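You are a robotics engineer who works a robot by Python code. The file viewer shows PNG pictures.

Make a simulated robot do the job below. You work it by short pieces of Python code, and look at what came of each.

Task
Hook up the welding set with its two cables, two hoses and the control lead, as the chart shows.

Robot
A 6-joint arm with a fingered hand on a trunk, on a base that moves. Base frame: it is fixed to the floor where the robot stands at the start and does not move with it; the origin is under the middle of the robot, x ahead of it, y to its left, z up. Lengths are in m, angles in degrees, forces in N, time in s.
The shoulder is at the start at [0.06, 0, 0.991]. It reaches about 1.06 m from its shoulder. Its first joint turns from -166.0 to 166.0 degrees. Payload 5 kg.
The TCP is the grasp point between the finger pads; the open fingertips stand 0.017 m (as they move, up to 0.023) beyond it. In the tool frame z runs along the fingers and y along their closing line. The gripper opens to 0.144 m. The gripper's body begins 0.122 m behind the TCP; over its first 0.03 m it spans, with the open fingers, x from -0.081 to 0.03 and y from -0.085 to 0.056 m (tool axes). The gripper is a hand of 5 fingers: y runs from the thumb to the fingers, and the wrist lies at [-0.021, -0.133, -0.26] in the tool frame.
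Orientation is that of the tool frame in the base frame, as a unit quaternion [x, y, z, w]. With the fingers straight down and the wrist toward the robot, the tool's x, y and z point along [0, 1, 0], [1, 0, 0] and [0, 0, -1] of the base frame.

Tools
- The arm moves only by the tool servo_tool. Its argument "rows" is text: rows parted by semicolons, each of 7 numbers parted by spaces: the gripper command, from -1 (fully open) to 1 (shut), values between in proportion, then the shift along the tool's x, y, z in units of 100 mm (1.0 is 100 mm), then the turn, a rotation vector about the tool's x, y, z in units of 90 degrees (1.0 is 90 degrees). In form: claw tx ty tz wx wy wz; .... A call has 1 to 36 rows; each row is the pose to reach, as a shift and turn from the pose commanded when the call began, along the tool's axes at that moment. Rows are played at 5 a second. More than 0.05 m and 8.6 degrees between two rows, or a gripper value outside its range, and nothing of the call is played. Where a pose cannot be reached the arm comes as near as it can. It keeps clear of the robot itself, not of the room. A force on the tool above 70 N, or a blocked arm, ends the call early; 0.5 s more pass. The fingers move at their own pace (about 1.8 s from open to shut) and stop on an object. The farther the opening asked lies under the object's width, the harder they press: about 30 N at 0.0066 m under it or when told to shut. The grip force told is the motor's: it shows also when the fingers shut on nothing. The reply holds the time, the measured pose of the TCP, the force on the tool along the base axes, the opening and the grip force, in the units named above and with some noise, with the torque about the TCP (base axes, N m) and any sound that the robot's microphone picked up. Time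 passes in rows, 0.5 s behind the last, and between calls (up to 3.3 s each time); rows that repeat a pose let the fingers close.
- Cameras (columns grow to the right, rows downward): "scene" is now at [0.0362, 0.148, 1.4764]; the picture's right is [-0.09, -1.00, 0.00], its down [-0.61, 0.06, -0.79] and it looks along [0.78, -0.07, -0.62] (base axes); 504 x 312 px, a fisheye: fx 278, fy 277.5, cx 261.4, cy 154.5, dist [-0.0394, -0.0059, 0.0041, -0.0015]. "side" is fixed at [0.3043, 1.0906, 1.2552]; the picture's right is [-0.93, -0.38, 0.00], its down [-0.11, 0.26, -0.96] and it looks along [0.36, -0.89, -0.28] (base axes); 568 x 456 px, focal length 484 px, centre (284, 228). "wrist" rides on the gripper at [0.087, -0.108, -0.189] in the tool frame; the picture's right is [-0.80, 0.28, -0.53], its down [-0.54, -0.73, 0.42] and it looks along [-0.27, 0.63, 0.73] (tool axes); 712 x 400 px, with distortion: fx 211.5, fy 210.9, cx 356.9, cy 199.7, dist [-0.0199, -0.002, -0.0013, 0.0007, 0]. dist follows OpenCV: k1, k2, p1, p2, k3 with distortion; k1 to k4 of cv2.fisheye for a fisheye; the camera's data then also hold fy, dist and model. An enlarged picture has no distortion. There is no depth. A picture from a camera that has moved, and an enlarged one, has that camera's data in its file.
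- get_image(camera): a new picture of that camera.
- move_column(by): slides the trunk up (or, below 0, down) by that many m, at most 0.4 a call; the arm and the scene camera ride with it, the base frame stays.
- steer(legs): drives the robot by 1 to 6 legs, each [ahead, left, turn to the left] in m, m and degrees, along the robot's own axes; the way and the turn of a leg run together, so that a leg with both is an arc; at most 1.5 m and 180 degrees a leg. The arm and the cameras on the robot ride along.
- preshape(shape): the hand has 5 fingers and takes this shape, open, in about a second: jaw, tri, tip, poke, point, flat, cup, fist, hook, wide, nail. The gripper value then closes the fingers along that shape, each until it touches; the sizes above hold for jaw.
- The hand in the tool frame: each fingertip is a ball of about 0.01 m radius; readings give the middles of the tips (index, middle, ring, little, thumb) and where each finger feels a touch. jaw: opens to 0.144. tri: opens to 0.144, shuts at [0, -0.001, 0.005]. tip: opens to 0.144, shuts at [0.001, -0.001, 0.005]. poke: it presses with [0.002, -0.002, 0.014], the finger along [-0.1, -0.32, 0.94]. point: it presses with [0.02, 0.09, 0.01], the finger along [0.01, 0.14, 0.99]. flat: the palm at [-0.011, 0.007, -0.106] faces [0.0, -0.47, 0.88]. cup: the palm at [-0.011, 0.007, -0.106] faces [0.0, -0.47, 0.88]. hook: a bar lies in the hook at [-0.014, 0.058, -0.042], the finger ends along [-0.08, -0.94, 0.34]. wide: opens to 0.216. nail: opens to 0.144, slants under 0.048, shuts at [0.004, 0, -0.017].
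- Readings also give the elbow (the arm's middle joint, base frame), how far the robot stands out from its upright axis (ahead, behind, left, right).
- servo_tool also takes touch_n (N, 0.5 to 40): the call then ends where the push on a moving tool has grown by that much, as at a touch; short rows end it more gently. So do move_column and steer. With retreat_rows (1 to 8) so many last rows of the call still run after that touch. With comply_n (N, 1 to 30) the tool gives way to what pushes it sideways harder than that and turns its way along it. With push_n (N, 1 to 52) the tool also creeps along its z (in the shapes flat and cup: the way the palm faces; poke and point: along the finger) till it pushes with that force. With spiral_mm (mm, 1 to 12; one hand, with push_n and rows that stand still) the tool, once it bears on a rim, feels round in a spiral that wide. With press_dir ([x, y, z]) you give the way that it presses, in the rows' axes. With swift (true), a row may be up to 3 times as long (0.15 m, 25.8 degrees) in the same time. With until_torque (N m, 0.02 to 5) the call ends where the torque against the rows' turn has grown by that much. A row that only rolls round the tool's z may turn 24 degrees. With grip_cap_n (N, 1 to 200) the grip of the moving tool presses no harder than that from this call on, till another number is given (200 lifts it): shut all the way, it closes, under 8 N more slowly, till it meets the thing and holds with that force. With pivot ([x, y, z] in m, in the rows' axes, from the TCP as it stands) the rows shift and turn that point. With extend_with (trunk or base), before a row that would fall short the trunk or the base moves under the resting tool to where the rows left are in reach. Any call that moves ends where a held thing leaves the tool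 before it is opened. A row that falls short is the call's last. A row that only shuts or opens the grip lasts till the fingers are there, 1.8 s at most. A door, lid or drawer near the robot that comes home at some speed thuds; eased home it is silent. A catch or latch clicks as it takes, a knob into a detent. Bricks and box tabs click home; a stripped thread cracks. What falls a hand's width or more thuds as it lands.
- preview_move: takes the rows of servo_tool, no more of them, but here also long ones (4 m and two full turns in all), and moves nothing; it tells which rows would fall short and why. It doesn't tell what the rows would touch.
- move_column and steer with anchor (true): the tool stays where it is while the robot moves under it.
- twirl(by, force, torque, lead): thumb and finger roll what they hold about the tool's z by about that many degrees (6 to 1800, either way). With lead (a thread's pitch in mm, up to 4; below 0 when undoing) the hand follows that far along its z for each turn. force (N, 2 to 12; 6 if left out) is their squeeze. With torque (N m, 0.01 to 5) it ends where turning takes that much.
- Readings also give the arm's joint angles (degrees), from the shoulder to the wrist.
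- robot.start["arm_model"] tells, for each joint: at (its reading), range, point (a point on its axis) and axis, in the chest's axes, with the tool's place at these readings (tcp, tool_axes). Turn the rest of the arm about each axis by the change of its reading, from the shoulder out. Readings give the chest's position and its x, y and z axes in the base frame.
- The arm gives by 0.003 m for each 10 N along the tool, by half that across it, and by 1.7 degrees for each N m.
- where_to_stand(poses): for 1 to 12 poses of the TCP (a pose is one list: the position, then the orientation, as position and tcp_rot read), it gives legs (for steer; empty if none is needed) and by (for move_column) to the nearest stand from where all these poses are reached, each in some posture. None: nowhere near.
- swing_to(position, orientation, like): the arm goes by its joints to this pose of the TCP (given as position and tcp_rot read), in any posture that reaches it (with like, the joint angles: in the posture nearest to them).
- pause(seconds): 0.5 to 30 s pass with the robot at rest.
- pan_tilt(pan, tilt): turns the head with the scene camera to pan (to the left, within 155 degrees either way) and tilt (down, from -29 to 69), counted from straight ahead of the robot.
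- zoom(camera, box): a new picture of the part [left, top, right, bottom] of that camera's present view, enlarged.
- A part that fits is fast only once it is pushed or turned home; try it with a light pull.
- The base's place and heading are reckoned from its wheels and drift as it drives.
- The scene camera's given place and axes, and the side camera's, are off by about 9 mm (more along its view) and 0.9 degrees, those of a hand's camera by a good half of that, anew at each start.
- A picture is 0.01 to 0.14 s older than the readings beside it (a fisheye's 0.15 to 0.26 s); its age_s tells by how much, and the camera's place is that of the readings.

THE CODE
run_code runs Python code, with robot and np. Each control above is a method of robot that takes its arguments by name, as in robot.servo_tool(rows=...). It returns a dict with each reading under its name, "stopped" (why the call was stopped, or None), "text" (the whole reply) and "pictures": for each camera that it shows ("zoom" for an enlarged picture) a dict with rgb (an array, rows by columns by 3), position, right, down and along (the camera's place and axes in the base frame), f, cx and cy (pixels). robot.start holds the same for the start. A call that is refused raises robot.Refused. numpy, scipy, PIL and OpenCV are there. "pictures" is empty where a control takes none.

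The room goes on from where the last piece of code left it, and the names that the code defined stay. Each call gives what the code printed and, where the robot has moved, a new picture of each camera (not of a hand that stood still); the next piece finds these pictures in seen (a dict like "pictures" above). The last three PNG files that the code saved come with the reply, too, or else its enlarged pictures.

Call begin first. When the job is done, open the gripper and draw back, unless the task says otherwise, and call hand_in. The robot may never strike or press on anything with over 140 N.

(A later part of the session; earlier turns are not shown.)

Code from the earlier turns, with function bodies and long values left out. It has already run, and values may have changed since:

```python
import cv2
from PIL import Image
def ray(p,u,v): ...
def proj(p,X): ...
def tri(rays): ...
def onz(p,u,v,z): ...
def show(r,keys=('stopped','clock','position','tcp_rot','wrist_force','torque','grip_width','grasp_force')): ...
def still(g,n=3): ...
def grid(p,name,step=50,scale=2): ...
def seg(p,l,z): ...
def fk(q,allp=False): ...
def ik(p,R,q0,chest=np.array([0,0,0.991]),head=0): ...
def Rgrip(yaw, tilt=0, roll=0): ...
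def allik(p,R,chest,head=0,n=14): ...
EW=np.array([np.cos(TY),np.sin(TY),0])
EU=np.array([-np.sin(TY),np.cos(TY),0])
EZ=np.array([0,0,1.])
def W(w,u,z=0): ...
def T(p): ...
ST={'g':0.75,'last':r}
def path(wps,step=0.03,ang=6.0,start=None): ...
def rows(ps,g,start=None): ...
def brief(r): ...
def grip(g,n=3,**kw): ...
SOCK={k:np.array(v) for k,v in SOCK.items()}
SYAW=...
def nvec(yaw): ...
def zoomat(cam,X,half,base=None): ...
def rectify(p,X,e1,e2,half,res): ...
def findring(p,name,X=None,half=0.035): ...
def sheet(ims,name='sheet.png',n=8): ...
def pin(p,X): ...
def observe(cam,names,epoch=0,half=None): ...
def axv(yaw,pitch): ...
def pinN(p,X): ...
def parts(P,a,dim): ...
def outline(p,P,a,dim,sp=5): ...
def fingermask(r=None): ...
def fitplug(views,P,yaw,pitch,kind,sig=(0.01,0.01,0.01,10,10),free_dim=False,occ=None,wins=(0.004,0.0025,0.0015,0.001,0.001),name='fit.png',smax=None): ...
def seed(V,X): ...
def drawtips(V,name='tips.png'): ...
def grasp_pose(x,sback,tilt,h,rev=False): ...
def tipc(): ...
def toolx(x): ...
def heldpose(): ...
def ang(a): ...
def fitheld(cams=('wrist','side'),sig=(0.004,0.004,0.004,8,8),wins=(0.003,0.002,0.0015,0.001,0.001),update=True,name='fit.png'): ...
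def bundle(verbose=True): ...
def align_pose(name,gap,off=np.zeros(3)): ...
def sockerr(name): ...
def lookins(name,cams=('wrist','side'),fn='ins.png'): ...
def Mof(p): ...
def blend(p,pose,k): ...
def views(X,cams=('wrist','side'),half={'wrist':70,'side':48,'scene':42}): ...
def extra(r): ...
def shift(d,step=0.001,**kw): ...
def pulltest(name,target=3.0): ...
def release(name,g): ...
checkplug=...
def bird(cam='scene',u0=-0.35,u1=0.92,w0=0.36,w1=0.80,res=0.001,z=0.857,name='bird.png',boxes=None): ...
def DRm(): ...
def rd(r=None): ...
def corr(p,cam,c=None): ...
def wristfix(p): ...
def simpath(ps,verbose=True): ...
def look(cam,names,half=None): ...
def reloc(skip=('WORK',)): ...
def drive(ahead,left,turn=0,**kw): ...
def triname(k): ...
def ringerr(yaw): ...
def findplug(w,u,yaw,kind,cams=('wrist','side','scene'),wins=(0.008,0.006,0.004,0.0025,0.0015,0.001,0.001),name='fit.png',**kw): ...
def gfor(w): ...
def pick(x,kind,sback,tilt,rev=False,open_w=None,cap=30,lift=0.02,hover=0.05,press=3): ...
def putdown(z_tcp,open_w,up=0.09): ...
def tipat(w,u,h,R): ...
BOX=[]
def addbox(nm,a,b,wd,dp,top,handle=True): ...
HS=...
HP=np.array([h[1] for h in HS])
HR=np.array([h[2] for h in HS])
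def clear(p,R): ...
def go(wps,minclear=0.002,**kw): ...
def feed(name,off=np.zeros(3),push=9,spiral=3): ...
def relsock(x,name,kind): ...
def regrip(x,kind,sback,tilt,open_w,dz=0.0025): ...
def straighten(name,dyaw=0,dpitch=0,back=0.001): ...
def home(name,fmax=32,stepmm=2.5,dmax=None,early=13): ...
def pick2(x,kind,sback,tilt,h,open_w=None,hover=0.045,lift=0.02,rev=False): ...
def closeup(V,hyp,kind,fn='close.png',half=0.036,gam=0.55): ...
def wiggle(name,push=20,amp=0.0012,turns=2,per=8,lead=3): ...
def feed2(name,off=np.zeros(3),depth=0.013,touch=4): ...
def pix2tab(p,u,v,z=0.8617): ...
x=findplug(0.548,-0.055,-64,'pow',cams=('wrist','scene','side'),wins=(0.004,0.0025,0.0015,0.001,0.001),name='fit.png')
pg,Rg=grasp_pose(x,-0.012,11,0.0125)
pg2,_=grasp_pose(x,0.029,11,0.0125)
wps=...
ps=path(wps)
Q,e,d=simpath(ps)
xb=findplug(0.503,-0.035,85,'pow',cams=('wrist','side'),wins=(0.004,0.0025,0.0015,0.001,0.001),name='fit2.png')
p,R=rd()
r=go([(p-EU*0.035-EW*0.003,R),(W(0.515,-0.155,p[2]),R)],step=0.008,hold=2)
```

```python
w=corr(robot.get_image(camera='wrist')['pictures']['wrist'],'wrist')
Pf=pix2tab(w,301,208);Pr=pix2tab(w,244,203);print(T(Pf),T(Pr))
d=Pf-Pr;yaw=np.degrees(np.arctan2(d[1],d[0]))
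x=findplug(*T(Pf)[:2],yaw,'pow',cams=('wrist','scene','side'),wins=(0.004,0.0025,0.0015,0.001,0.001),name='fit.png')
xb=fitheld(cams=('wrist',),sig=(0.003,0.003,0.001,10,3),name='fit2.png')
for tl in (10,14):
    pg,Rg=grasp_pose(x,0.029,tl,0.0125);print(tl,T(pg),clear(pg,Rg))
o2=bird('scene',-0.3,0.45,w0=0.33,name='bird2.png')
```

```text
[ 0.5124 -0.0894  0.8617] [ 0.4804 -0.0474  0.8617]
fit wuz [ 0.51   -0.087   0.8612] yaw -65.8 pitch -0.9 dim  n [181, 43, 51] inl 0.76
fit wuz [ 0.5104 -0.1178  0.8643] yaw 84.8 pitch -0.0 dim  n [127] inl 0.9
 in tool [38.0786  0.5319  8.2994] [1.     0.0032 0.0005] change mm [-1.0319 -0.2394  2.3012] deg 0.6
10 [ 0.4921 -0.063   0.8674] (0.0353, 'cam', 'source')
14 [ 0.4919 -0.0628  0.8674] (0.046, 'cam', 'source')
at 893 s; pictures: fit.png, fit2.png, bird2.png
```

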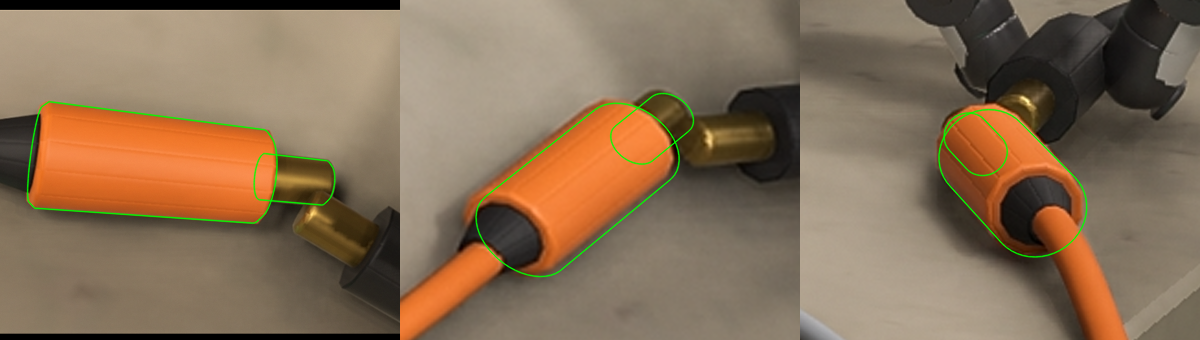

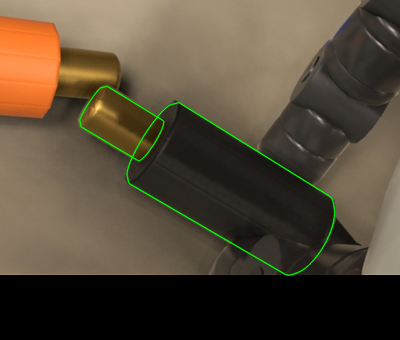

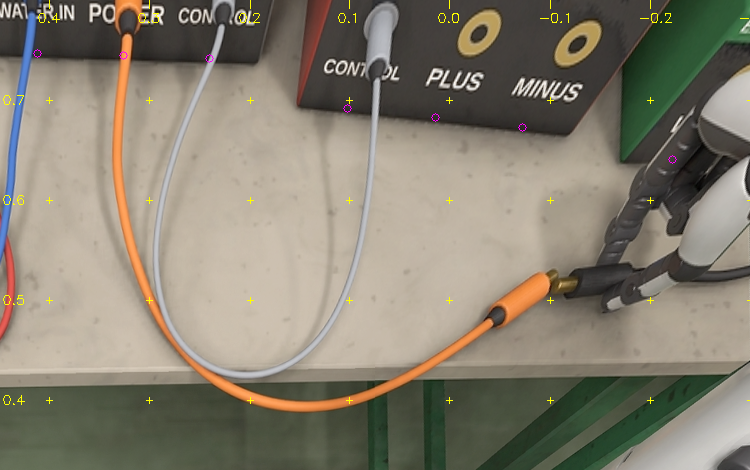

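```python
r=shift(EU*0.006+EW*0.004-EZ*0.002,step=0.002,quiet=True)
r=shift(EU*0.012+EW*0.018,step=0.002,hold=3);extra(r)
w=corr(robot.get_image(camera='wrist')['pictures']['wrist'],'wrist')
P,a=heldpose();V=views(P+a*0.02,('wrist','side'));closeup(V,[(P+a*0.02,a)],'pow',half=0.06)
```

```text
clear (0.0489, 'palm', 'earth')
t 896.6 stop None wuz [ 0.5364 -0.1377  0.8699] yaw 84.9 tilt 0.0 F [-0.53, 0.02, -0.86] Tq [0.02, -0.01, -0.01] gw 0.017 gf 30.2 q [46.3, 21.2, 0.0, 99.6, 30.9, 51.7, -96.3]
  | touch: [[0.0002, 0.0118, 0.0061], -, -, -, [-0.0003, -0.0118, 0.0038]]
at 897 s; pictures: scene, wrist, side, close.png
```

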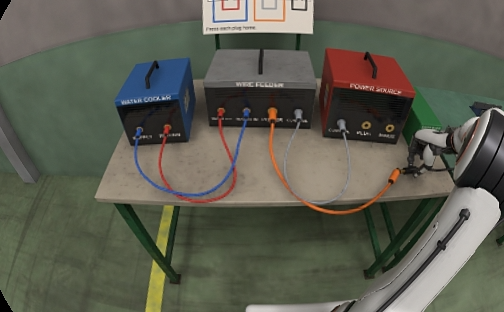

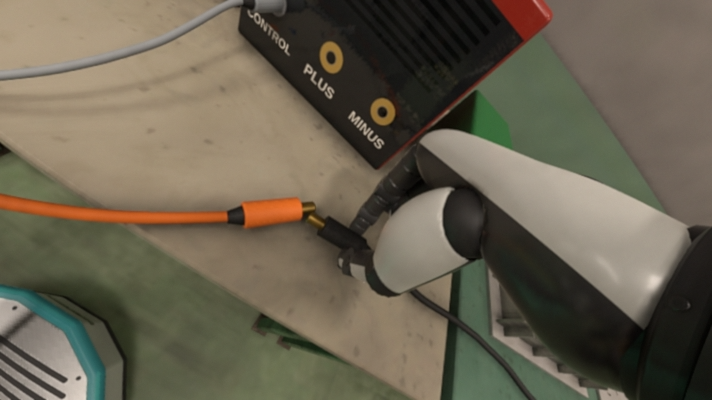

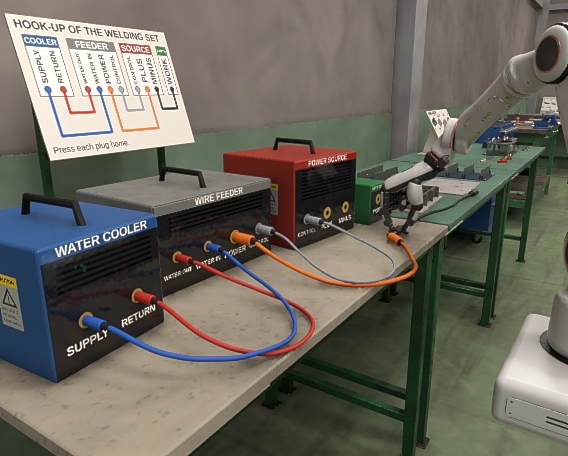

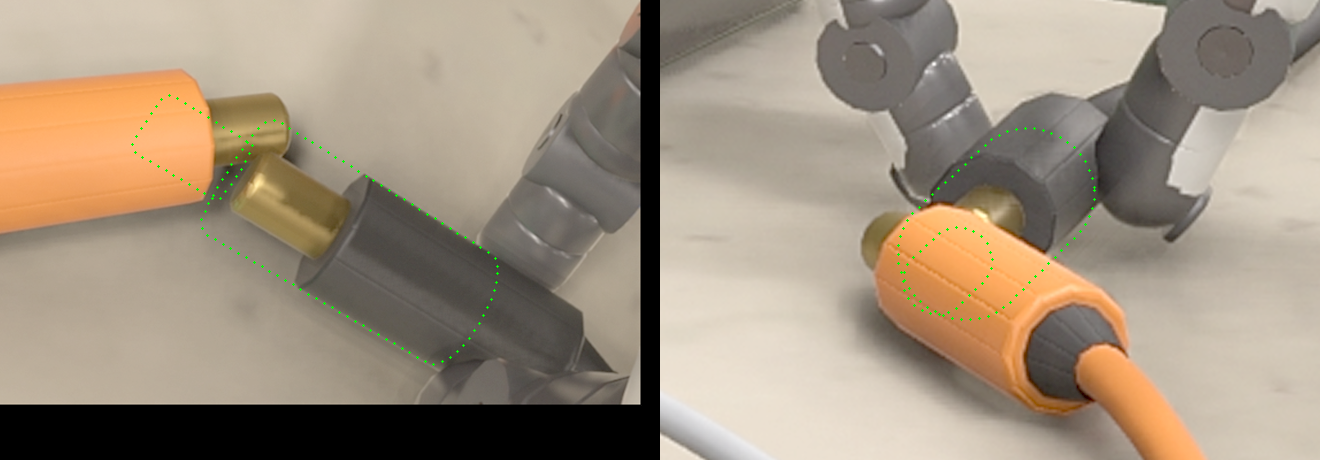

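```python
r=shift(-EZ*0.001,quiet=True)
r=grip(gfor(0.036),6);extra(r)
r=robot.pause(seconds=2);rd(r);extra(r)
V=views(P+a*0.02,('wrist','side'));closeup(V,[(P,a)],'pow',half=0.07)
```

```text
t 899.5 stop None wuz [ 0.5366 -0.1365  0.8679] yaw 85.0 tilt -0.1 F [-0.18, -0.2, -0.03] Tq [0.02, 0.05, -0.01] gw 0.0384 gf 0.1 q [46.2, 21.3, 0.0, 99.7, 31.1, 51.5, -96.4]
at 902 s; pictures: scene, wrist, side, close.png
```

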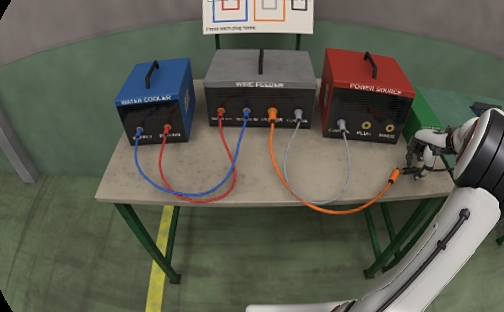

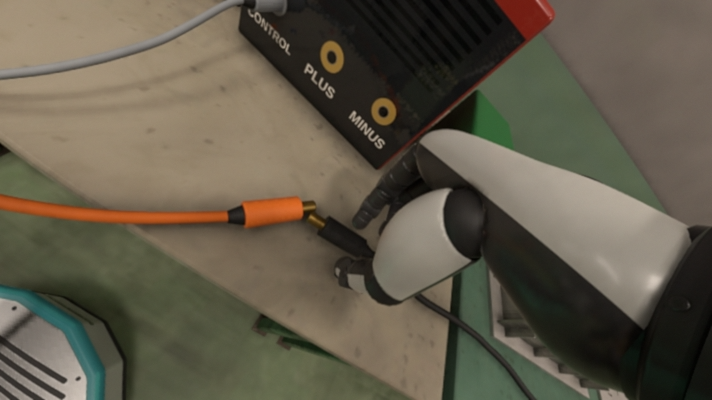

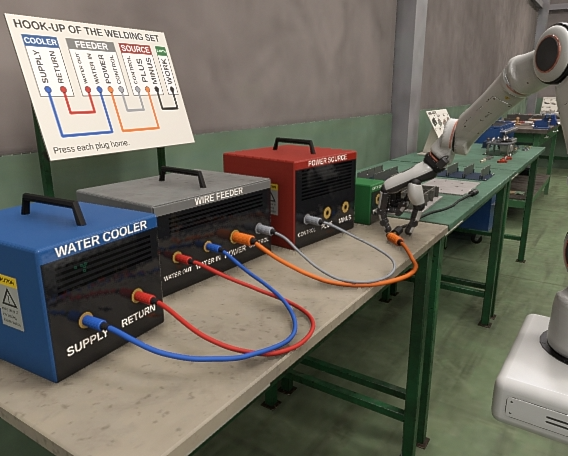

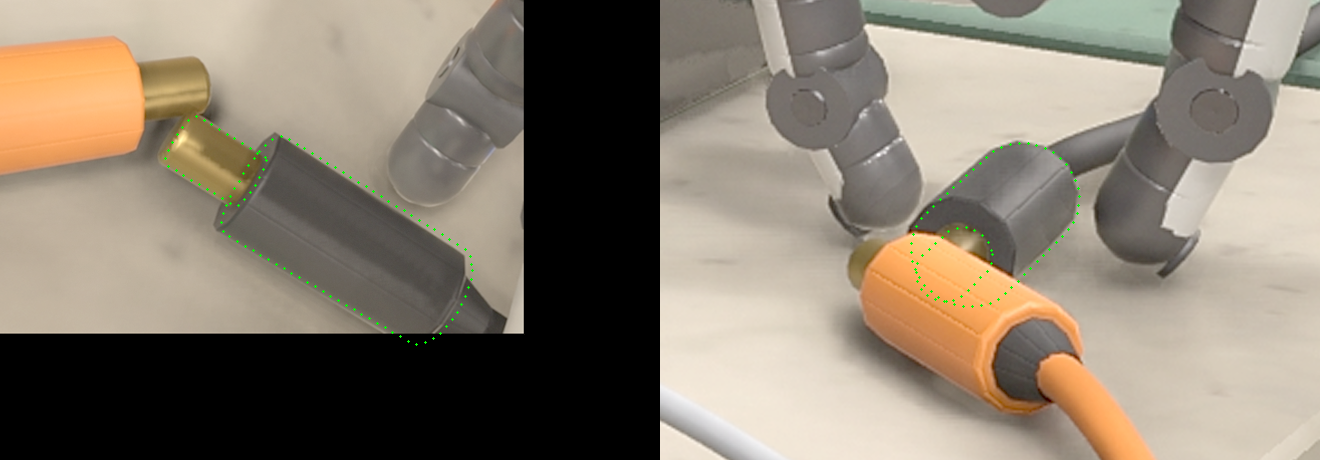

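```python
w=corr(robot.get_image(camera='wrist')['pictures']['wrist'],'wrist')
Pf=pix2tab(w,301,208);Pr=pix2tab(w,244,214);d=Pf-Pr;yaw=np.degrees(np.arctan2(d[1],d[0]))
x=findplug(*T(Pf)[:2],yaw,'pow',cams=('wrist','side'),wins=(0.004,0.0025,0.0015,0.001,0.001),name='fit.png')
r=shift([0,0,0.06],step=0.012,quiet=True)
r=go([(W(0.51,-0.08,1.0),Rgrip(75,4))])
r=robot.preshape(shape='tri');rd(r);ST['g']=-1
r=grip(gfor(0.036),6)
pg,Rg=grasp_pose(x,0.029,11,0.0125);print(T(pg),clear(pg,Rg))
wps=[(W(0.50,-0.04,1.02),Rgrip(0,12)),(pg+[0,0,0.07]-axv(x[3],0)*0.03,Rg)]
r=go(wps)
x=findplug(*T(x[:3])[:2],x[3],'pow',cams=('wrist','side'),wins=(0.004,0.0025,0.0015,0.001,0.001),name='fit2.png')
```

```text
fit wuz [ 0.5297 -0.0682  0.8617] yaw -51.8 pitch -1.1 dim  n [182, 58] inl 0.84
clear (0.0745, 'rPIP', 'earth')
sim: n 4 err 0.0000 maxstep 4.8 end [44, 5, 0, 102, 18, 60, -73] minJ6 58 minJ2 5
t 904.3 stop None wuz [ 0.5099 -0.0799  0.9988] yaw 74.8 tilt 4.2 F [0.1, -0.1, -1.0] Tq [-0.02, 0.04, 0.0] gw 0.0384 gf 0.0 q [43.8, 4.7, 0.0, 102.3, 18.4, 59.7, -72.8]
t 908.4 stop None wuz [ 0.51   -0.0801  0.9988] yaw 74.9 tilt 4.2 F [0.01, 0.0, -0.03] Tq [0.01, -0.02, 0.0] gw 0.0365 gf 0.0 q [43.8, 4.8, 0.0, 102.2, 18.4, 59.8, -72.9]
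[ 0.5065 -0.0492  0.8674] (0.0385, 'cam', 'source')
clear (0.093, 'cam', 'source')
sim: n 22 err 0.0000 maxstep 13.0 end [11, 10, 0, 106, -66, 93, 107] minJ6 39 minJ2 -10
t 913.3 stop None wuz [ 0.4836 -0.0306  0.936 ] yaw -51.7 tilt 11.2 F [0.7, -0.1, -0.2] Tq [-0.01, 0.02, 0.02] gw 0.0368 gf 0.0 q [11.1, 10.2, 0.0, 105.8, -66.3, 93.1, 107.0]
fit wuz [ 0.531  -0.0683  0.8626] yaw -52.5 pitch -0.3 dim  n [135, 57] inl 0.93
at 913 s; pictures: scene, wrist, side, fit.png, fit2.png
```

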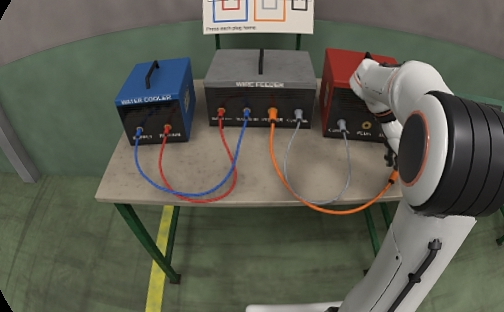

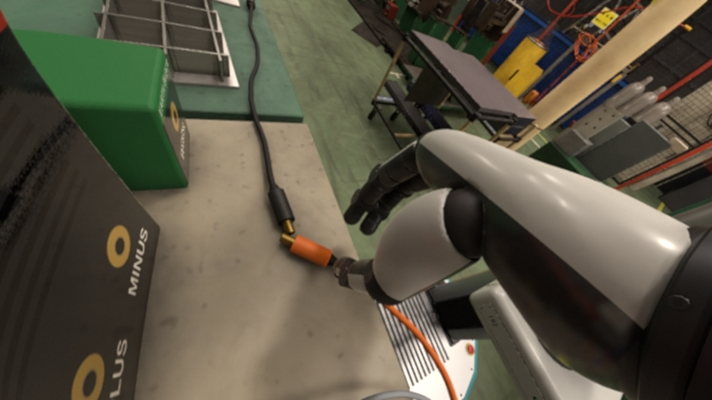

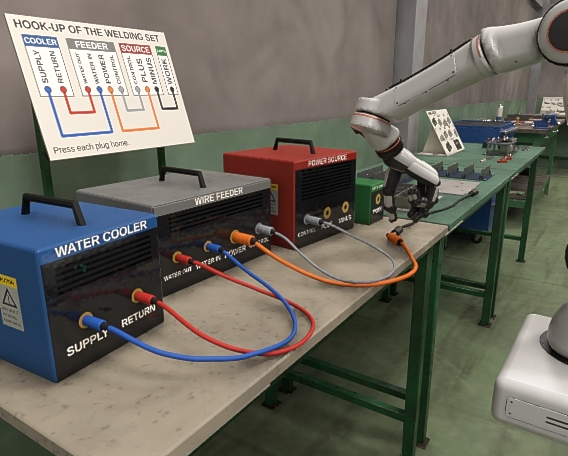

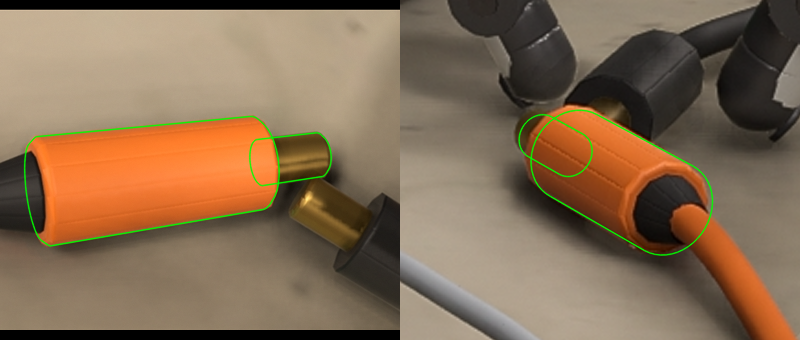

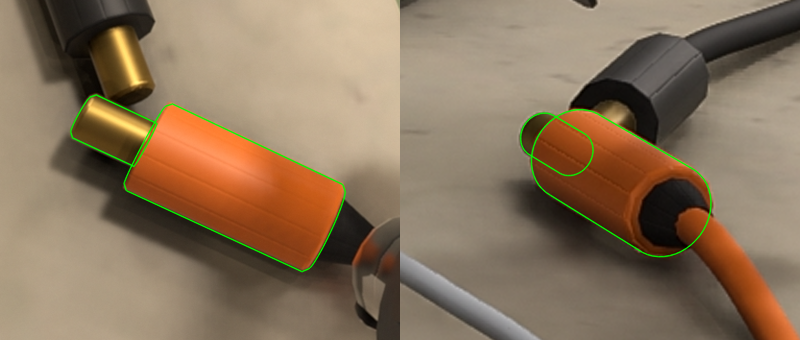

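```python
r=pick(x,'pow',0.030,11,open_w=0.036,cap=200,lift=0.02)
xh=fitheld()
```

```text
t 919.4 stop None wuz [ 0.5071 -0.0493  0.8696] yaw -52.4 tilt 11.2 F [-0.02, -0.35, 1.8] Tq [-0.02, 0.1, 0.0] gw 0.037 gf 0.1 q [12.7, 18.9, 0.0, 104.4, -64.6, 85.2, 114.2]
  | touch: [-, [-0.0181, 0.0249, 0.017], -, -, -]
t 921.8 stop None wuz [ 0.5067 -0.049   0.8693] yaw -52.5 tilt 11.1 F [-0.76, -0.66, 2.88] Tq [0.03, 0.1, -0.01] gw 0.022 gf 5.0 q [12.7, 18.9, 0.0, 104.4, -64.5, 85.2, 114.2]
  | touch: [[0.0122, 0.0112, 0.0057], [-0.0164, 0.0151, 0.0129], -, -, [0.0004, -0.0127, 0.0063]]
t 923.7 stop None wuz [ 0.5069 -0.0488  0.8727] yaw -52.6 tilt 11.2 F [0.02, -0.05, -0.75] Tq [0.03, 0.0, -0.03] gw 0.0183 gf 30.2 q [12.7, 18.6, 0.0, 104.3, -64.5, 85.3, 114.0]
  | touch: [[0.0131, 0.0123, 0.0062], [-0.013, 0.0122, 0.0065], -, -, [0.0009, -0.011, 0.0067]]
clear (0.0427, 'cam', 'source')
t 925.0 stop None wuz [ 0.5078 -0.0485  0.8928] yaw -52.6 tilt 11.3 F [0.5, -0.2, -1.4] Tq [-0.02, -0.01, 0.01] gw 0.0183 gf 29.9 q [12.7, 17.2, 0.0, 103.1, -65.0, 87.8, 111.3]
  | touch: [[0.0126, 0.012, 0.0062], [-0.0134, 0.0121, 0.0071], -, -, [-0.0003, -0.0109, 0.0059]]
fit wuz [ 0.5314 -0.0678  0.8868] yaw -52.3 pitch 2.1 dim  n [92, 16] inl 0.94
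 in tool [28.7308 -0.5376 11.8062] [ 0.9872 -0.0045  0.1594] change mm [-0.3825  0.3915 -0.7505] deg 2.3
at 925 s; pictures: scene, wrist, side, fit.png
```

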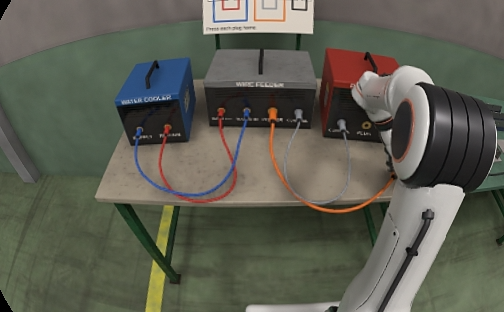

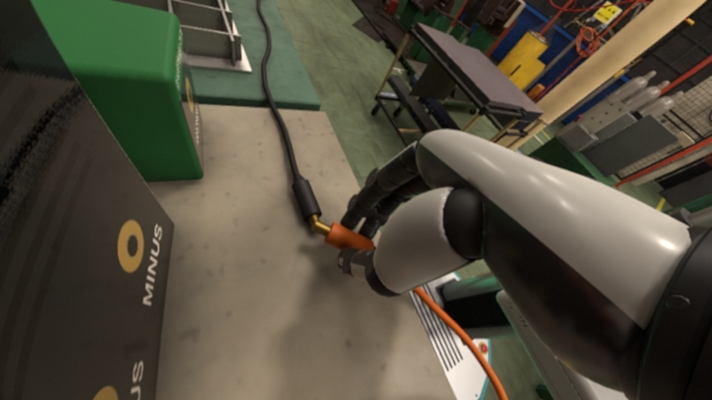

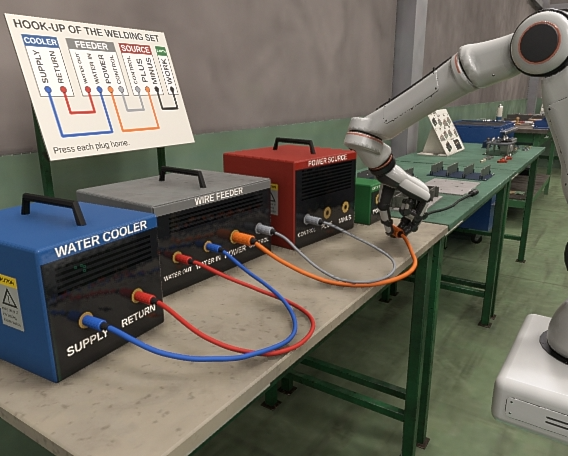

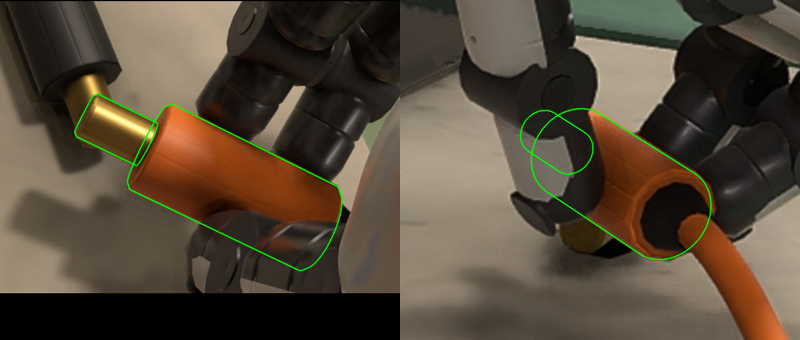

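```python
pa,Ra=align_pose('PLUS',0.03)
print(T(pa),clear(*align_pose('PLUS',-0.021)))
r=go([(W(0.53,-0.02,0.925),Rgrip(-38,11)),(pa,Ra)],step=0.01,ang=4,hold=3)
extra(r)
xh=fitheld(cams=('wrist','side','scene'))
```

```text
[0.6052 0.0224 0.9316] (0.0097, 'thumbbase', 'source')
clear (0.05, 'cam', 'source')
sim: n 14 err 0.0000 maxstep 1.8 end [6, 16, 0, 99, -63, 75, 91] minJ6 75 minJ2 12
t 928.4 stop None wuz [0.6046 0.0225 0.9315] yaw -18.7 tilt 8.9 F [0.55, -0.16, -1.04] Tq [-0.01, 0.0, 0.0] gw 0.0184 gf 30.4 q [5.8, 15.9, 0.0, 98.5, -63.0, 75.3, 90.6]
  | touch: [[0.0125, 0.0111, 0.0057], [-0.0122, 0.012, 0.0061], -, -, [0.0004, -0.0104, 0.0061]]
fit wuz [0.6347 0.0197 0.9241] yaw -18.6 pitch 0.2 dim  n [95, 40, 17] inl 0.91
 in tool [28.6803 -0.434  12.0255] [ 0.9883 -0.0007  0.1526] change mm [-0.0506  0.1036  0.2192] deg 0.5
at 928 s; pictures: scene, wrist, side, fit.png
```

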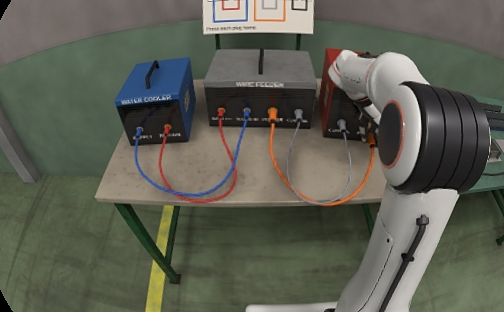

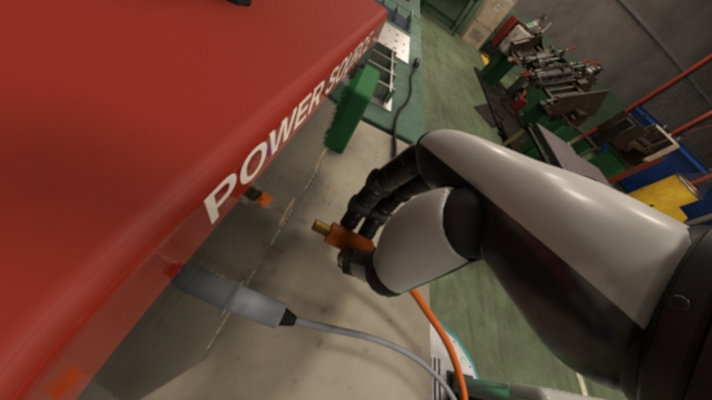

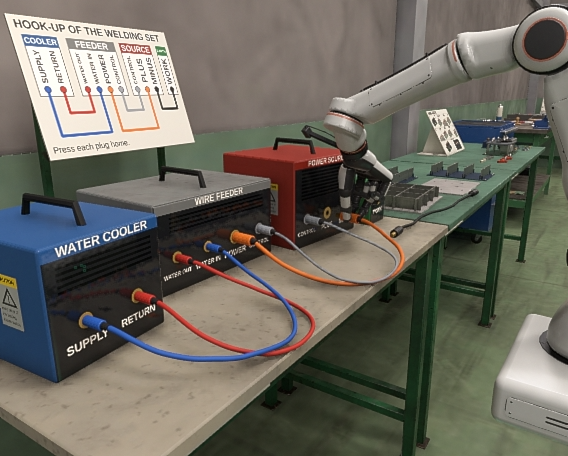

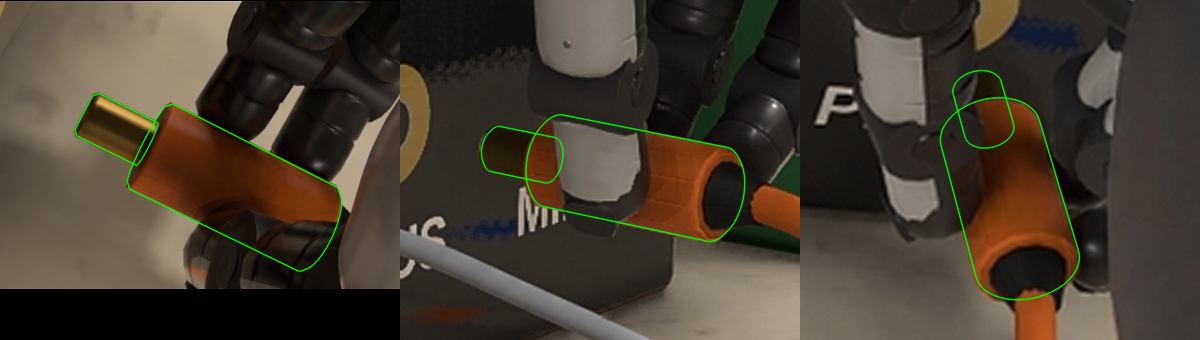

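```python
p,R=align_pose('PLUS',0.008);r=go([(p,R)],step=0.006,hold=2,touch_n=4,quiet=True)
V=lookins('PLUS')
e=feed2('PLUS')
if e[0]>2.5:
    r=wiggle('PLUS',10,amp=0.0008,turns=1,lead=3)
```

```text
tip vs socket (in,left,up) mm [-8.329  -0.4185 -0.5462]
before [-2.6424  0.2495 -0.22  ] clear (0.0324, 'thumbbase', 'source')
t 934.9 stop stopped in row 12: the force on the tool changed by as much as was asked; the commanded pose now lies on the row's line, as far along as the tool got wuz [0.6406 0.0185 0.9323] yaw -18.5 tilt 9.1 F [-0.2, 0.8, -0.1] Tq [-0.03, -0.07, -0.01] gw 0.0188 gf 29.8 q [5.6, 21.4, 0.0, 90.9, -63.4, 77.3, 88.5]
fed [ 5.5972 -0.0545  0.4707] [-0.2, 0.8, -0.1]
  | touch: [[0.0108, 0.0107, 0.0051], [-0.0125, 0.012, 0.0059], -, -, [-0.0005, -0.0125, 0.0062]]
t 937.6 stop None wuz [0.6479 0.0174 0.9326] yaw -18.7 tilt 8.9 F [-9.1, 1.0, 0.5] Tq [0.02, -0.05, -0.12] gw 0.0173 gf 30.3 q [5.7, 22.7, 0.0, 89.1, -63.4, 78.2, 87.8]
  | touch: [[0.0129, 0.0109, 0.0058], [-0.0118, 0.0123, 0.0059], -, -, [-0.0005, -0.0124, 0.0061]]
[12.9589 -0.6531  0.6653] (0.0172, 'thumbbase', 'source')
at 938 s; pictures: scene, wrist, side, ins.png
```

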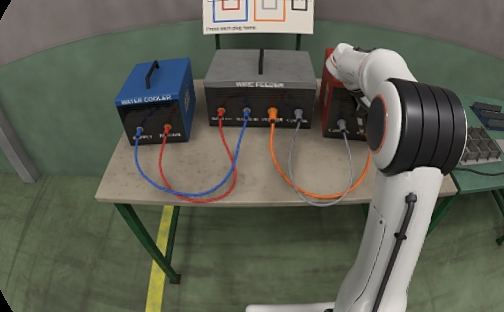

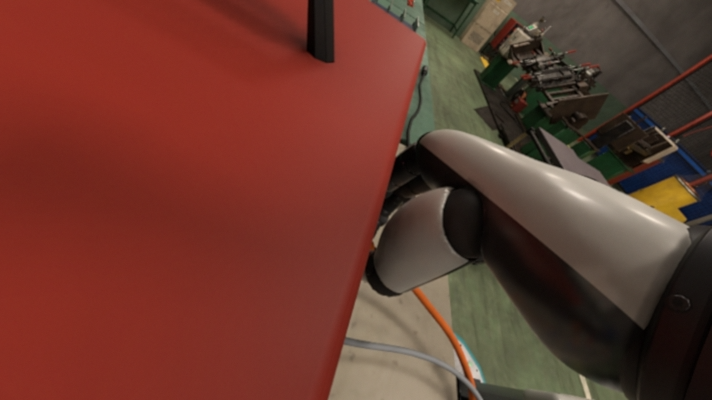

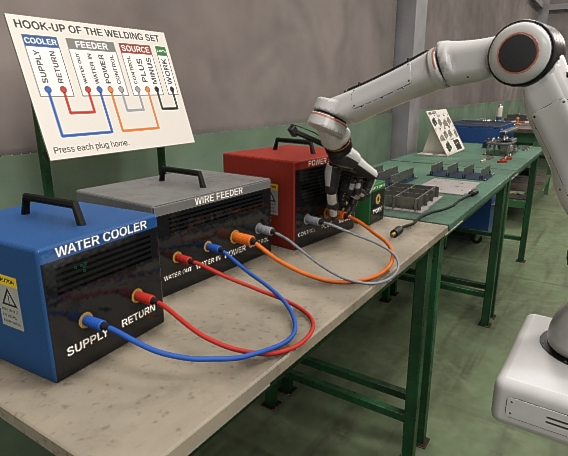

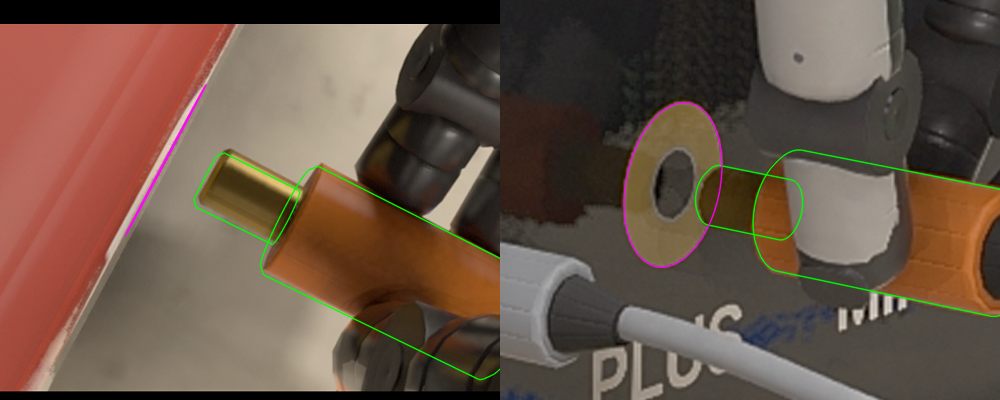

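```python
r=wiggle('PLUS',23,amp=0.001,turns=2,lead=2)
```

```text
t 941.9 stop None wuz [0.6531 0.016  0.9329] yaw -19.2 tilt 8.5 F [-21.7, 5.3, 2.2] Tq [-0.02, 0.06, -0.19] gw 0.0174 gf 29.9 q [5.7, 24.3, 0.0, 86.7, -63.5, 79.5, 86.8]
  | touch: [[0.0109, 0.0092, 0.006], [-0.0129, 0.0125, 0.006], -, -, [-0.0054, -0.0124, 0.0045]]
[18.2758 -1.8663  0.6549] (0.0107, 'thumbbase', 'source')
at 942 s; pictures: scene, wrist, side
```

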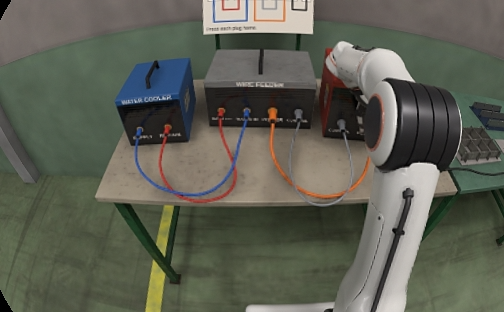

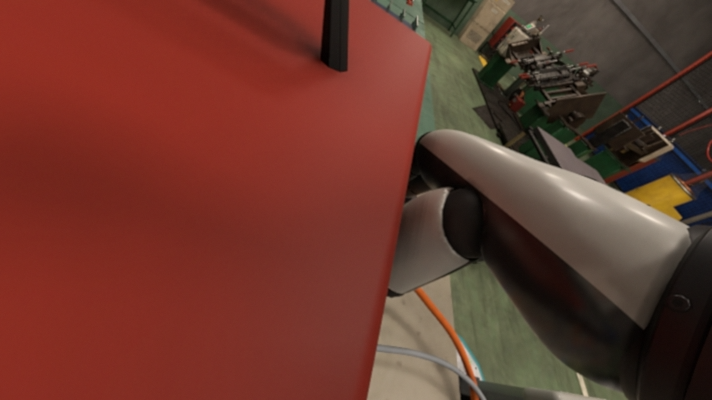

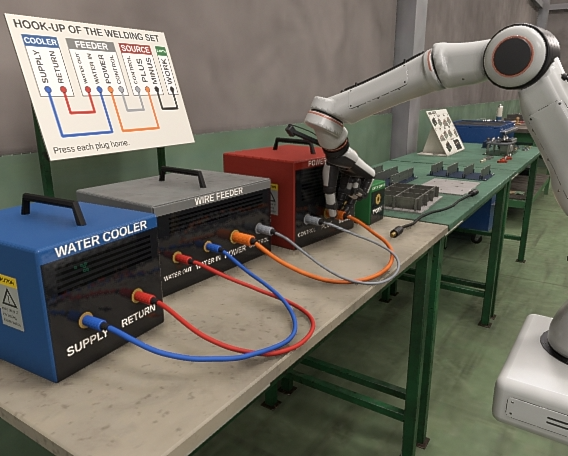

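```python
n=nvec(SYAW['PLUS']);l=np.cross(EZ,n)
r=shift(l*0.0015,step=0.0005,hold=2,minclear=-0.01);extra(r)
if 'snap' not in r['text']:
    r=wiggle('PLUS',25,amp=0.001,turns=1,lead=2)
```

```text
clear (0.0107, 'thumbbase', 'source')
t 943.1 stop None wuz [0.6554 0.0167 0.9329] yaw -19.1 tilt 8.7 F [-17.41, 1.08, 1.94] Tq [0.0, 0.02, -0.21] gw 0.0174 gf 30.2 q [5.6, 24.4, 0.0, 86.6, -63.6, 79.5, 87.0]
  | touch: [[0.0116, 0.0113, 0.006], [-0.0133, 0.0129, 0.006], -, -, [-0.0039, -0.0119, 0.0058]]
  | heard: snap
at 943 s; pictures: scene, wrist, side
```

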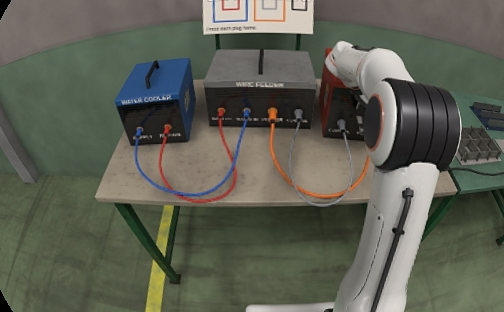

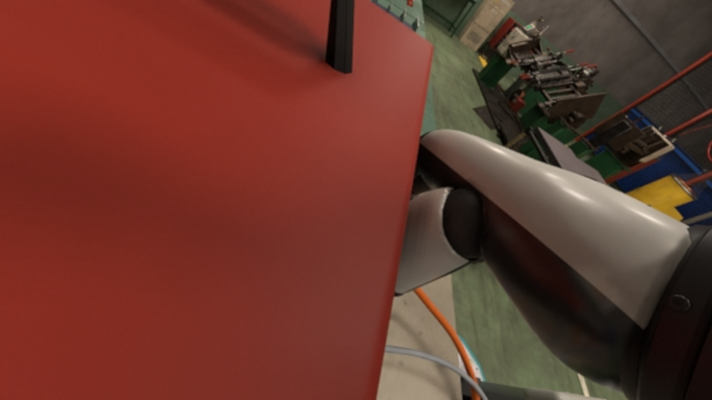

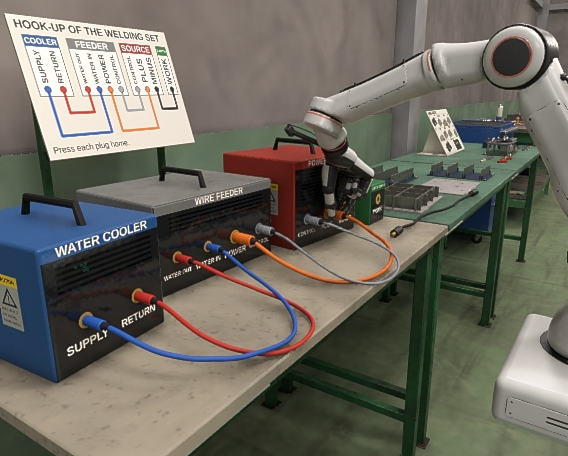

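```python
pulltest('PLUS')
r=shift(n*0.0008-l*0.001,hold=2,quiet=True)
r=release('PLUS',gfor(0.036))
p,R=rd();r=go([(p-n*0.02+[0,0,0.02],R)],step=0.01,quiet=True)
V=checkplug('PLUS','pow')
def clearall(p,R):
    X=p+HP@R.T;out=[]
    for nm,c,M,h in BOX:
        q=np.abs((X-c)@M)-h;d=np.linalg.norm(np.maximum(q,0),axis=1)+np.minimum(q.max(1),0)-HR
        for i in np.where(d<0.03)[0]: out.append((round(float(d[i]),4),HS[i][0],nm))
    return sorted(out)
for tl in (9,11,13,15):
    R2=Rgrip(SYAW['MINUS'],tl);p2=SOCK['MINUS']-n*0.025-R2@np.array([0,0,0.007]);print(tl,clearall(p2,R2))
```

```text
axial -7.0 depth 19.7 
  axial -1.3 depth 19.6 
  axial 2.8 depth 19.4 
t 950.3 stop None wuz [0.6542 0.017  0.9318] yaw -18.4 tilt 8.8 F [0.08, -0.28, 0.29] Tq [0.0, -0.01, 0.01] gw 0.0382 gf 0.0 q [5.6, 23.6, 0.0, 87.9, -63.4, 78.2, 87.5]
clear (0.0191, 'thumbbase', 'source')
sim: n 8 err 0.0000 maxstep 0.9 end [6, 17, 0, 89, -64, 84, 81] minJ6 78 minJ2 17
t 952.3 stop None wuz [0.6243 0.0217 0.992 ] yaw -18.4 tilt 9.0 F [0.7, 0.2, 0.1] Tq [0.03, 0.04, -0.02] gw 0.0382 gf 0.0 q [5.5, 16.4, 0.0, 89.2, -63.9, 83.7, 81.5]
fit wuz [0.6815 0.0149 0.9249] yaw -17.6 pitch 1.4 dim  n [128, 68] inl 0.87
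PLUS body face vs panel mm -1.0
9 [(0.0096, 'thumbbase', 'source'), (0.0127, 'thumbIP', 'source'), (0.0129, 'cam', 'sourceH'), (0.0136, 'palm', 'source'), (0.0152, 'ixDIP', 'source'), (0.0152, 'ixPIP', 'source'), (0.016, 'thumbMCP', 'source'), (0.0183, 'palm', 'source'), (0.0218, 'stalk', 'sourceH')]
11 [(0.0136, 'thumbbase', 'source'), (0.0139, 'thumbIP', 'source'), (0.0163, 'ixDIP', 'source'), (0.0166, 'cam', 'sourceH'), (0.0172, 'ixPIP', 'source'), (0.0177, 'palm', 'source'), (0.0189, 'thumbMCP', 'source'), (0.0234, 'palm', 'source'), (0.0282, 'stalk', 'sourceH')]
13 [(0.0152, 'thumbIP', 'source'), (0.0175, 'ixDIP', 'source'), (0.0177, 'thumbbase', 'source'), (0.0192, 'ixPIP', 'source'), (0.0213, 'cam', 'sourceH'), (0.0217, 'palm', 'source'), (0.0217, 'thumbMCP', 'source'), (0.0285, 'palm', 'source')]
15 [(0.0164, 'thumbIP', 'source'), (0.0186, 'ixDIP', 'source'), (0.0212, 'ixPIP', 'source'), (0.0217, 'thumbbase', 'source'), (0.0246, 'thumbMCP', 'source'), (0.0258, 'palm', 'source'), (0.0266, 'cam', 'sourceH')]
at 953 s; pictures: scene, wrist, side, fit.png
```

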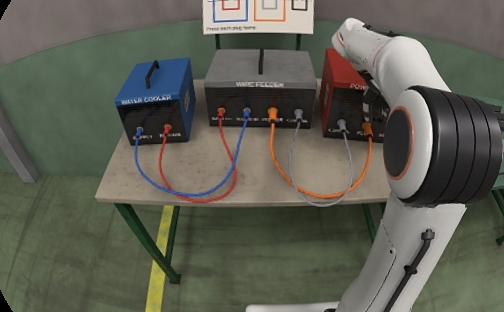

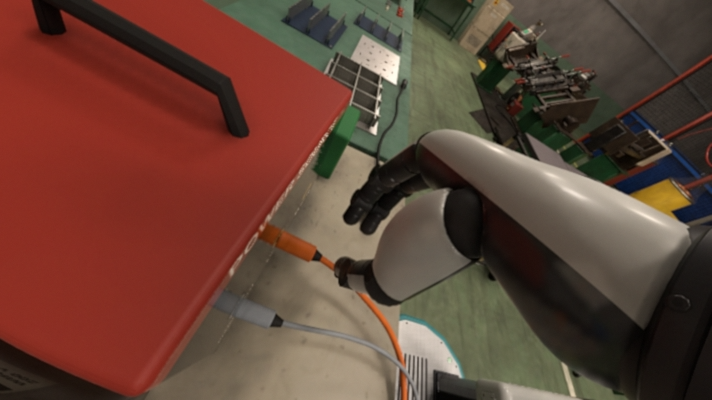

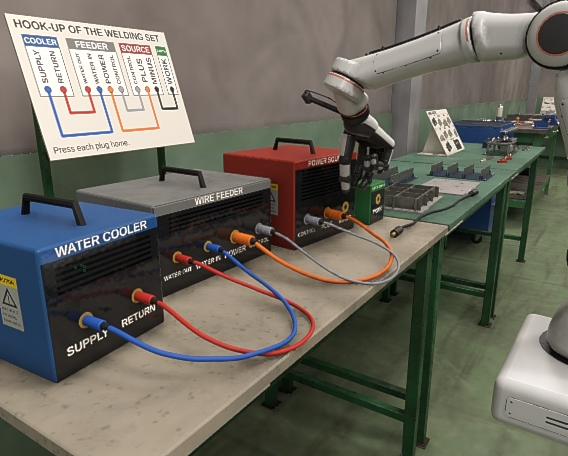

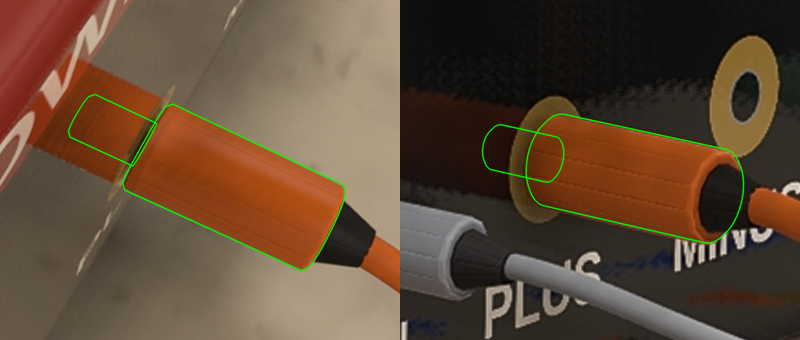

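```python
def joint(names,cam='wrist',half=0.022,fn='joint.png'):
    tl=[]
    for nm in names:
        V=views(SOCK[nm],(cam,),{'wrist':30,'side':24,'scene':21});v=V[0];c=pinN(v,SOCK[nm]);sc=v['f']/((SOCK[nm]-v['position'])@v['along']);k=250/(half*sc)
        A=np.array([[k,0,250-k*c[0]],[0,k,250-k*c[1]]]);im=cv2.warpAffine(np.ascontiguousarray(v['rgb']),A,(500,500),flags=cv2.INTER_CUBIC)
        im=np.clip(255*(im/np.percentile(im,99))**0.6,0,255).astype(np.uint8);cv2.putText(im,nm,(5,25),0,0.8,(0,255,0),2);tl.append(im)
        d=v['position']-SOCK[nm];print(nm,'camera in front of panel by deg %.1f'%np.degrees(np.arcsin(-d@nvec(SYAW[nm])/np.linalg.norm(d))),'dist %.3f'%np.linalg.norm(d))
    Image.fromarray(np.hstack(tl)).save(fn)
p,R=rd();r=go([(p+n*0.022,R)],step=0.01,quiet=True,hold=2)
joint(['PLUS','SCTRL'])
```

```text
PLUS camera in front of panel by deg 0.5 dist 0.301
SCTRL camera in front of panel by deg 0.5 dist 0.282
at 955 s; pictures: scene, wrist, side, joint.png
```

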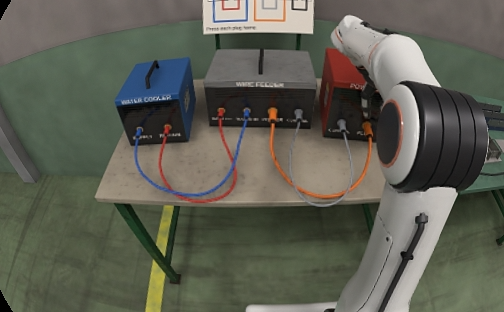

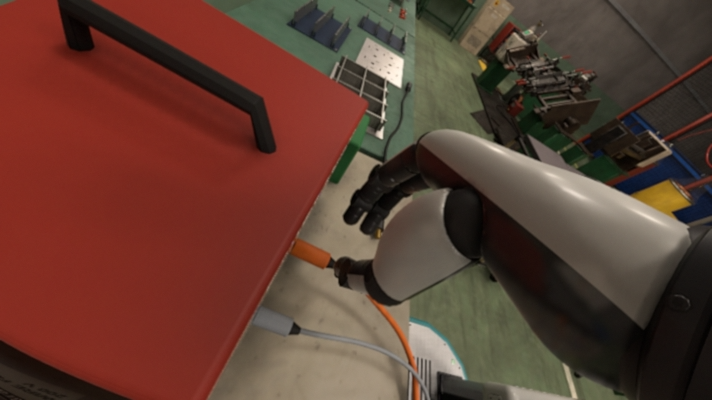

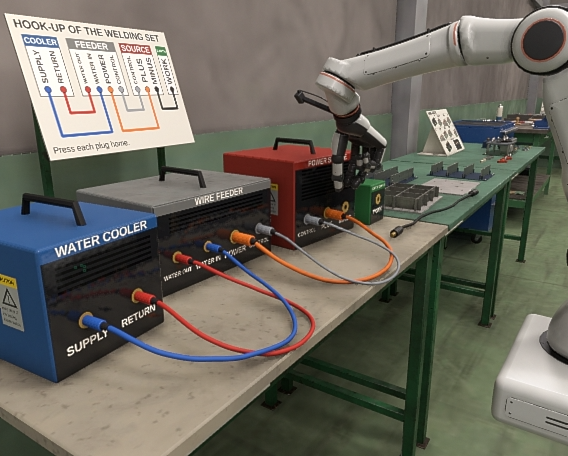

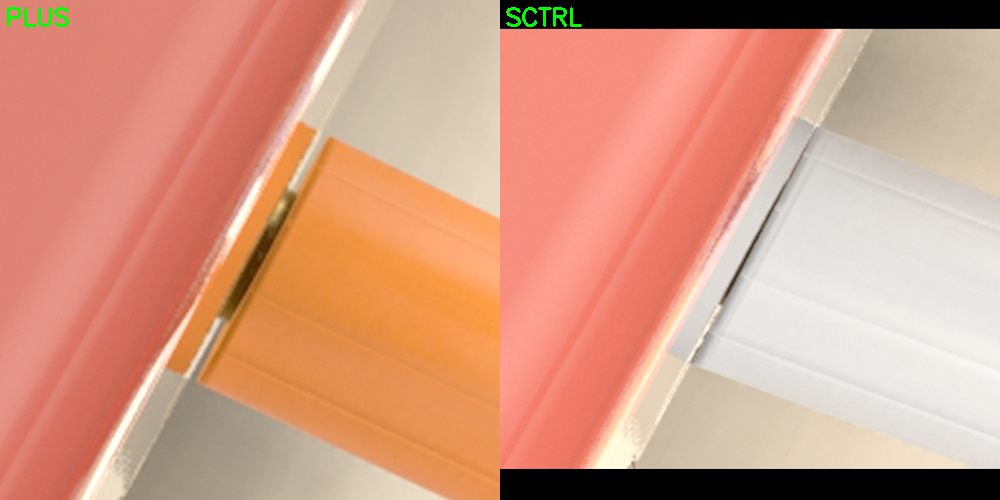

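```python
x=np.r_[W(0.6815,0.0149,0.9249),-17.6,1.2]
a=axv(x[3],x[4]);R=Rgrip(x[3],11+x[4]);p=x[:3]-a*0.031-R@np.array([0,0,0.006])
r=go([(p+[0,0,0.03],R)],g=gfor(0.036),step=0.01,hold=2)
regrip(x,'pow',0.031,11,0.036,dz=0.001)
r=straighten('PLUS',0,0,back=0)
r=wiggle('PLUS',25,amp=0.0008,turns=2,lead=4)
```

```text
clear (0.0217, 'thumbIP', 'source')
sim: n 6 err 0.0000 maxstep 1.8 end [6, 19, 0, 91, -63, 76, 89] minJ6 76 minJ2 16
t 956.3 stop None wuz [0.649  0.0184 0.9604] yaw -17.9 tilt 12.2 F [0.31, 0.27, -0.09] Tq [-0.01, 0.04, -0.01] gw 0.0382 gf 0.1 q [5.8, 19.2, 0.0, 90.4, -62.8, 76.2, 88.6]
clear (0.0217, 'thumbIP', 'source')
sim: n 16 err 0.0000 maxstep 0.3 end [6, 21, 0, 93, -63, 73, 93] minJ6 73 minJ2 19
t 960.1 stop None wuz [0.65   0.019  0.9293] yaw -17.4 tilt 12.2 F [0.12, 0.2, -0.28] Tq [0.02, -0.01, -0.03] gw 0.0382 gf 0.0 q [5.8, 20.5, 0.0, 93.0, -62.8, 72.2, 92.5]
t 962.5 stop None wuz [0.6495 0.0179 0.9295] yaw -17.4 tilt 12.3 F [-0.56, -1.3, 0.64] Tq [-0.01, -0.01, -0.04] gw 0.019 gf 5.1 q [5.9, 20.5, 0.0, 93.0, -62.8, 72.2, 92.5]
  | touch: [[0.0135, 0.0121, 0.0079], [-0.0116, 0.0107, 0.0035], -, -, [0.0001, -0.0113, 0.0051]]
t 963.6 stop None wuz [0.6496 0.0182 0.9293] yaw -17.5 tilt 12.3 F [-0.16, -1.77, 0.47] Tq [0.0, -0.05, -0.08] gw 0.0173 gf 30.1 q [5.9, 20.5, 0.0, 93.0, -62.8, 72.2, 92.5]
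  | touch: [[0.0124, 0.0116, 0.0075], [-0.0118, 0.013, 0.0037], -, -, [0.0003, -0.0119, 0.0051]]
clear (0.02, 'thumbbase', 'source')
sim: n 2 err 0.0000 maxstep 1.4 end [6, 22, 0, 91, -63, 75, 91] minJ6 72 minJ2 20
t 964.7 stop None wuz [0.6502 0.0175 0.9306] yaw -18.4 tilt 10.9 F [0.88, -1.79, 0.5] Tq [-0.05, -0.08, -0.04] gw 0.0171 gf 29.6 q [5.7, 21.6, 0.0, 91.1, -63.0, 75.1, 90.8]
t 969.4 stop None wuz [0.6555 0.0165 0.9306] yaw -19.2 tilt 10.4 F [-25.4, 6.2, 0.9] Tq [0.04, 0.01, -0.29] gw 0.0167 gf 30.2 q [5.7, 23.5, 0.0, 88.3, -63.0, 77.0, 89.5]
  | touch: [[0.0112, 0.0106, 0.0072], [-0.013, 0.0124, 0.0037], -, -, [-0.0037, -0.0123, 0.0044]]
[22.3127 -2.0888  0.3883] (0.0119, 'thumbbase', 'source')
at 969 s; pictures: scene, wrist, side
```

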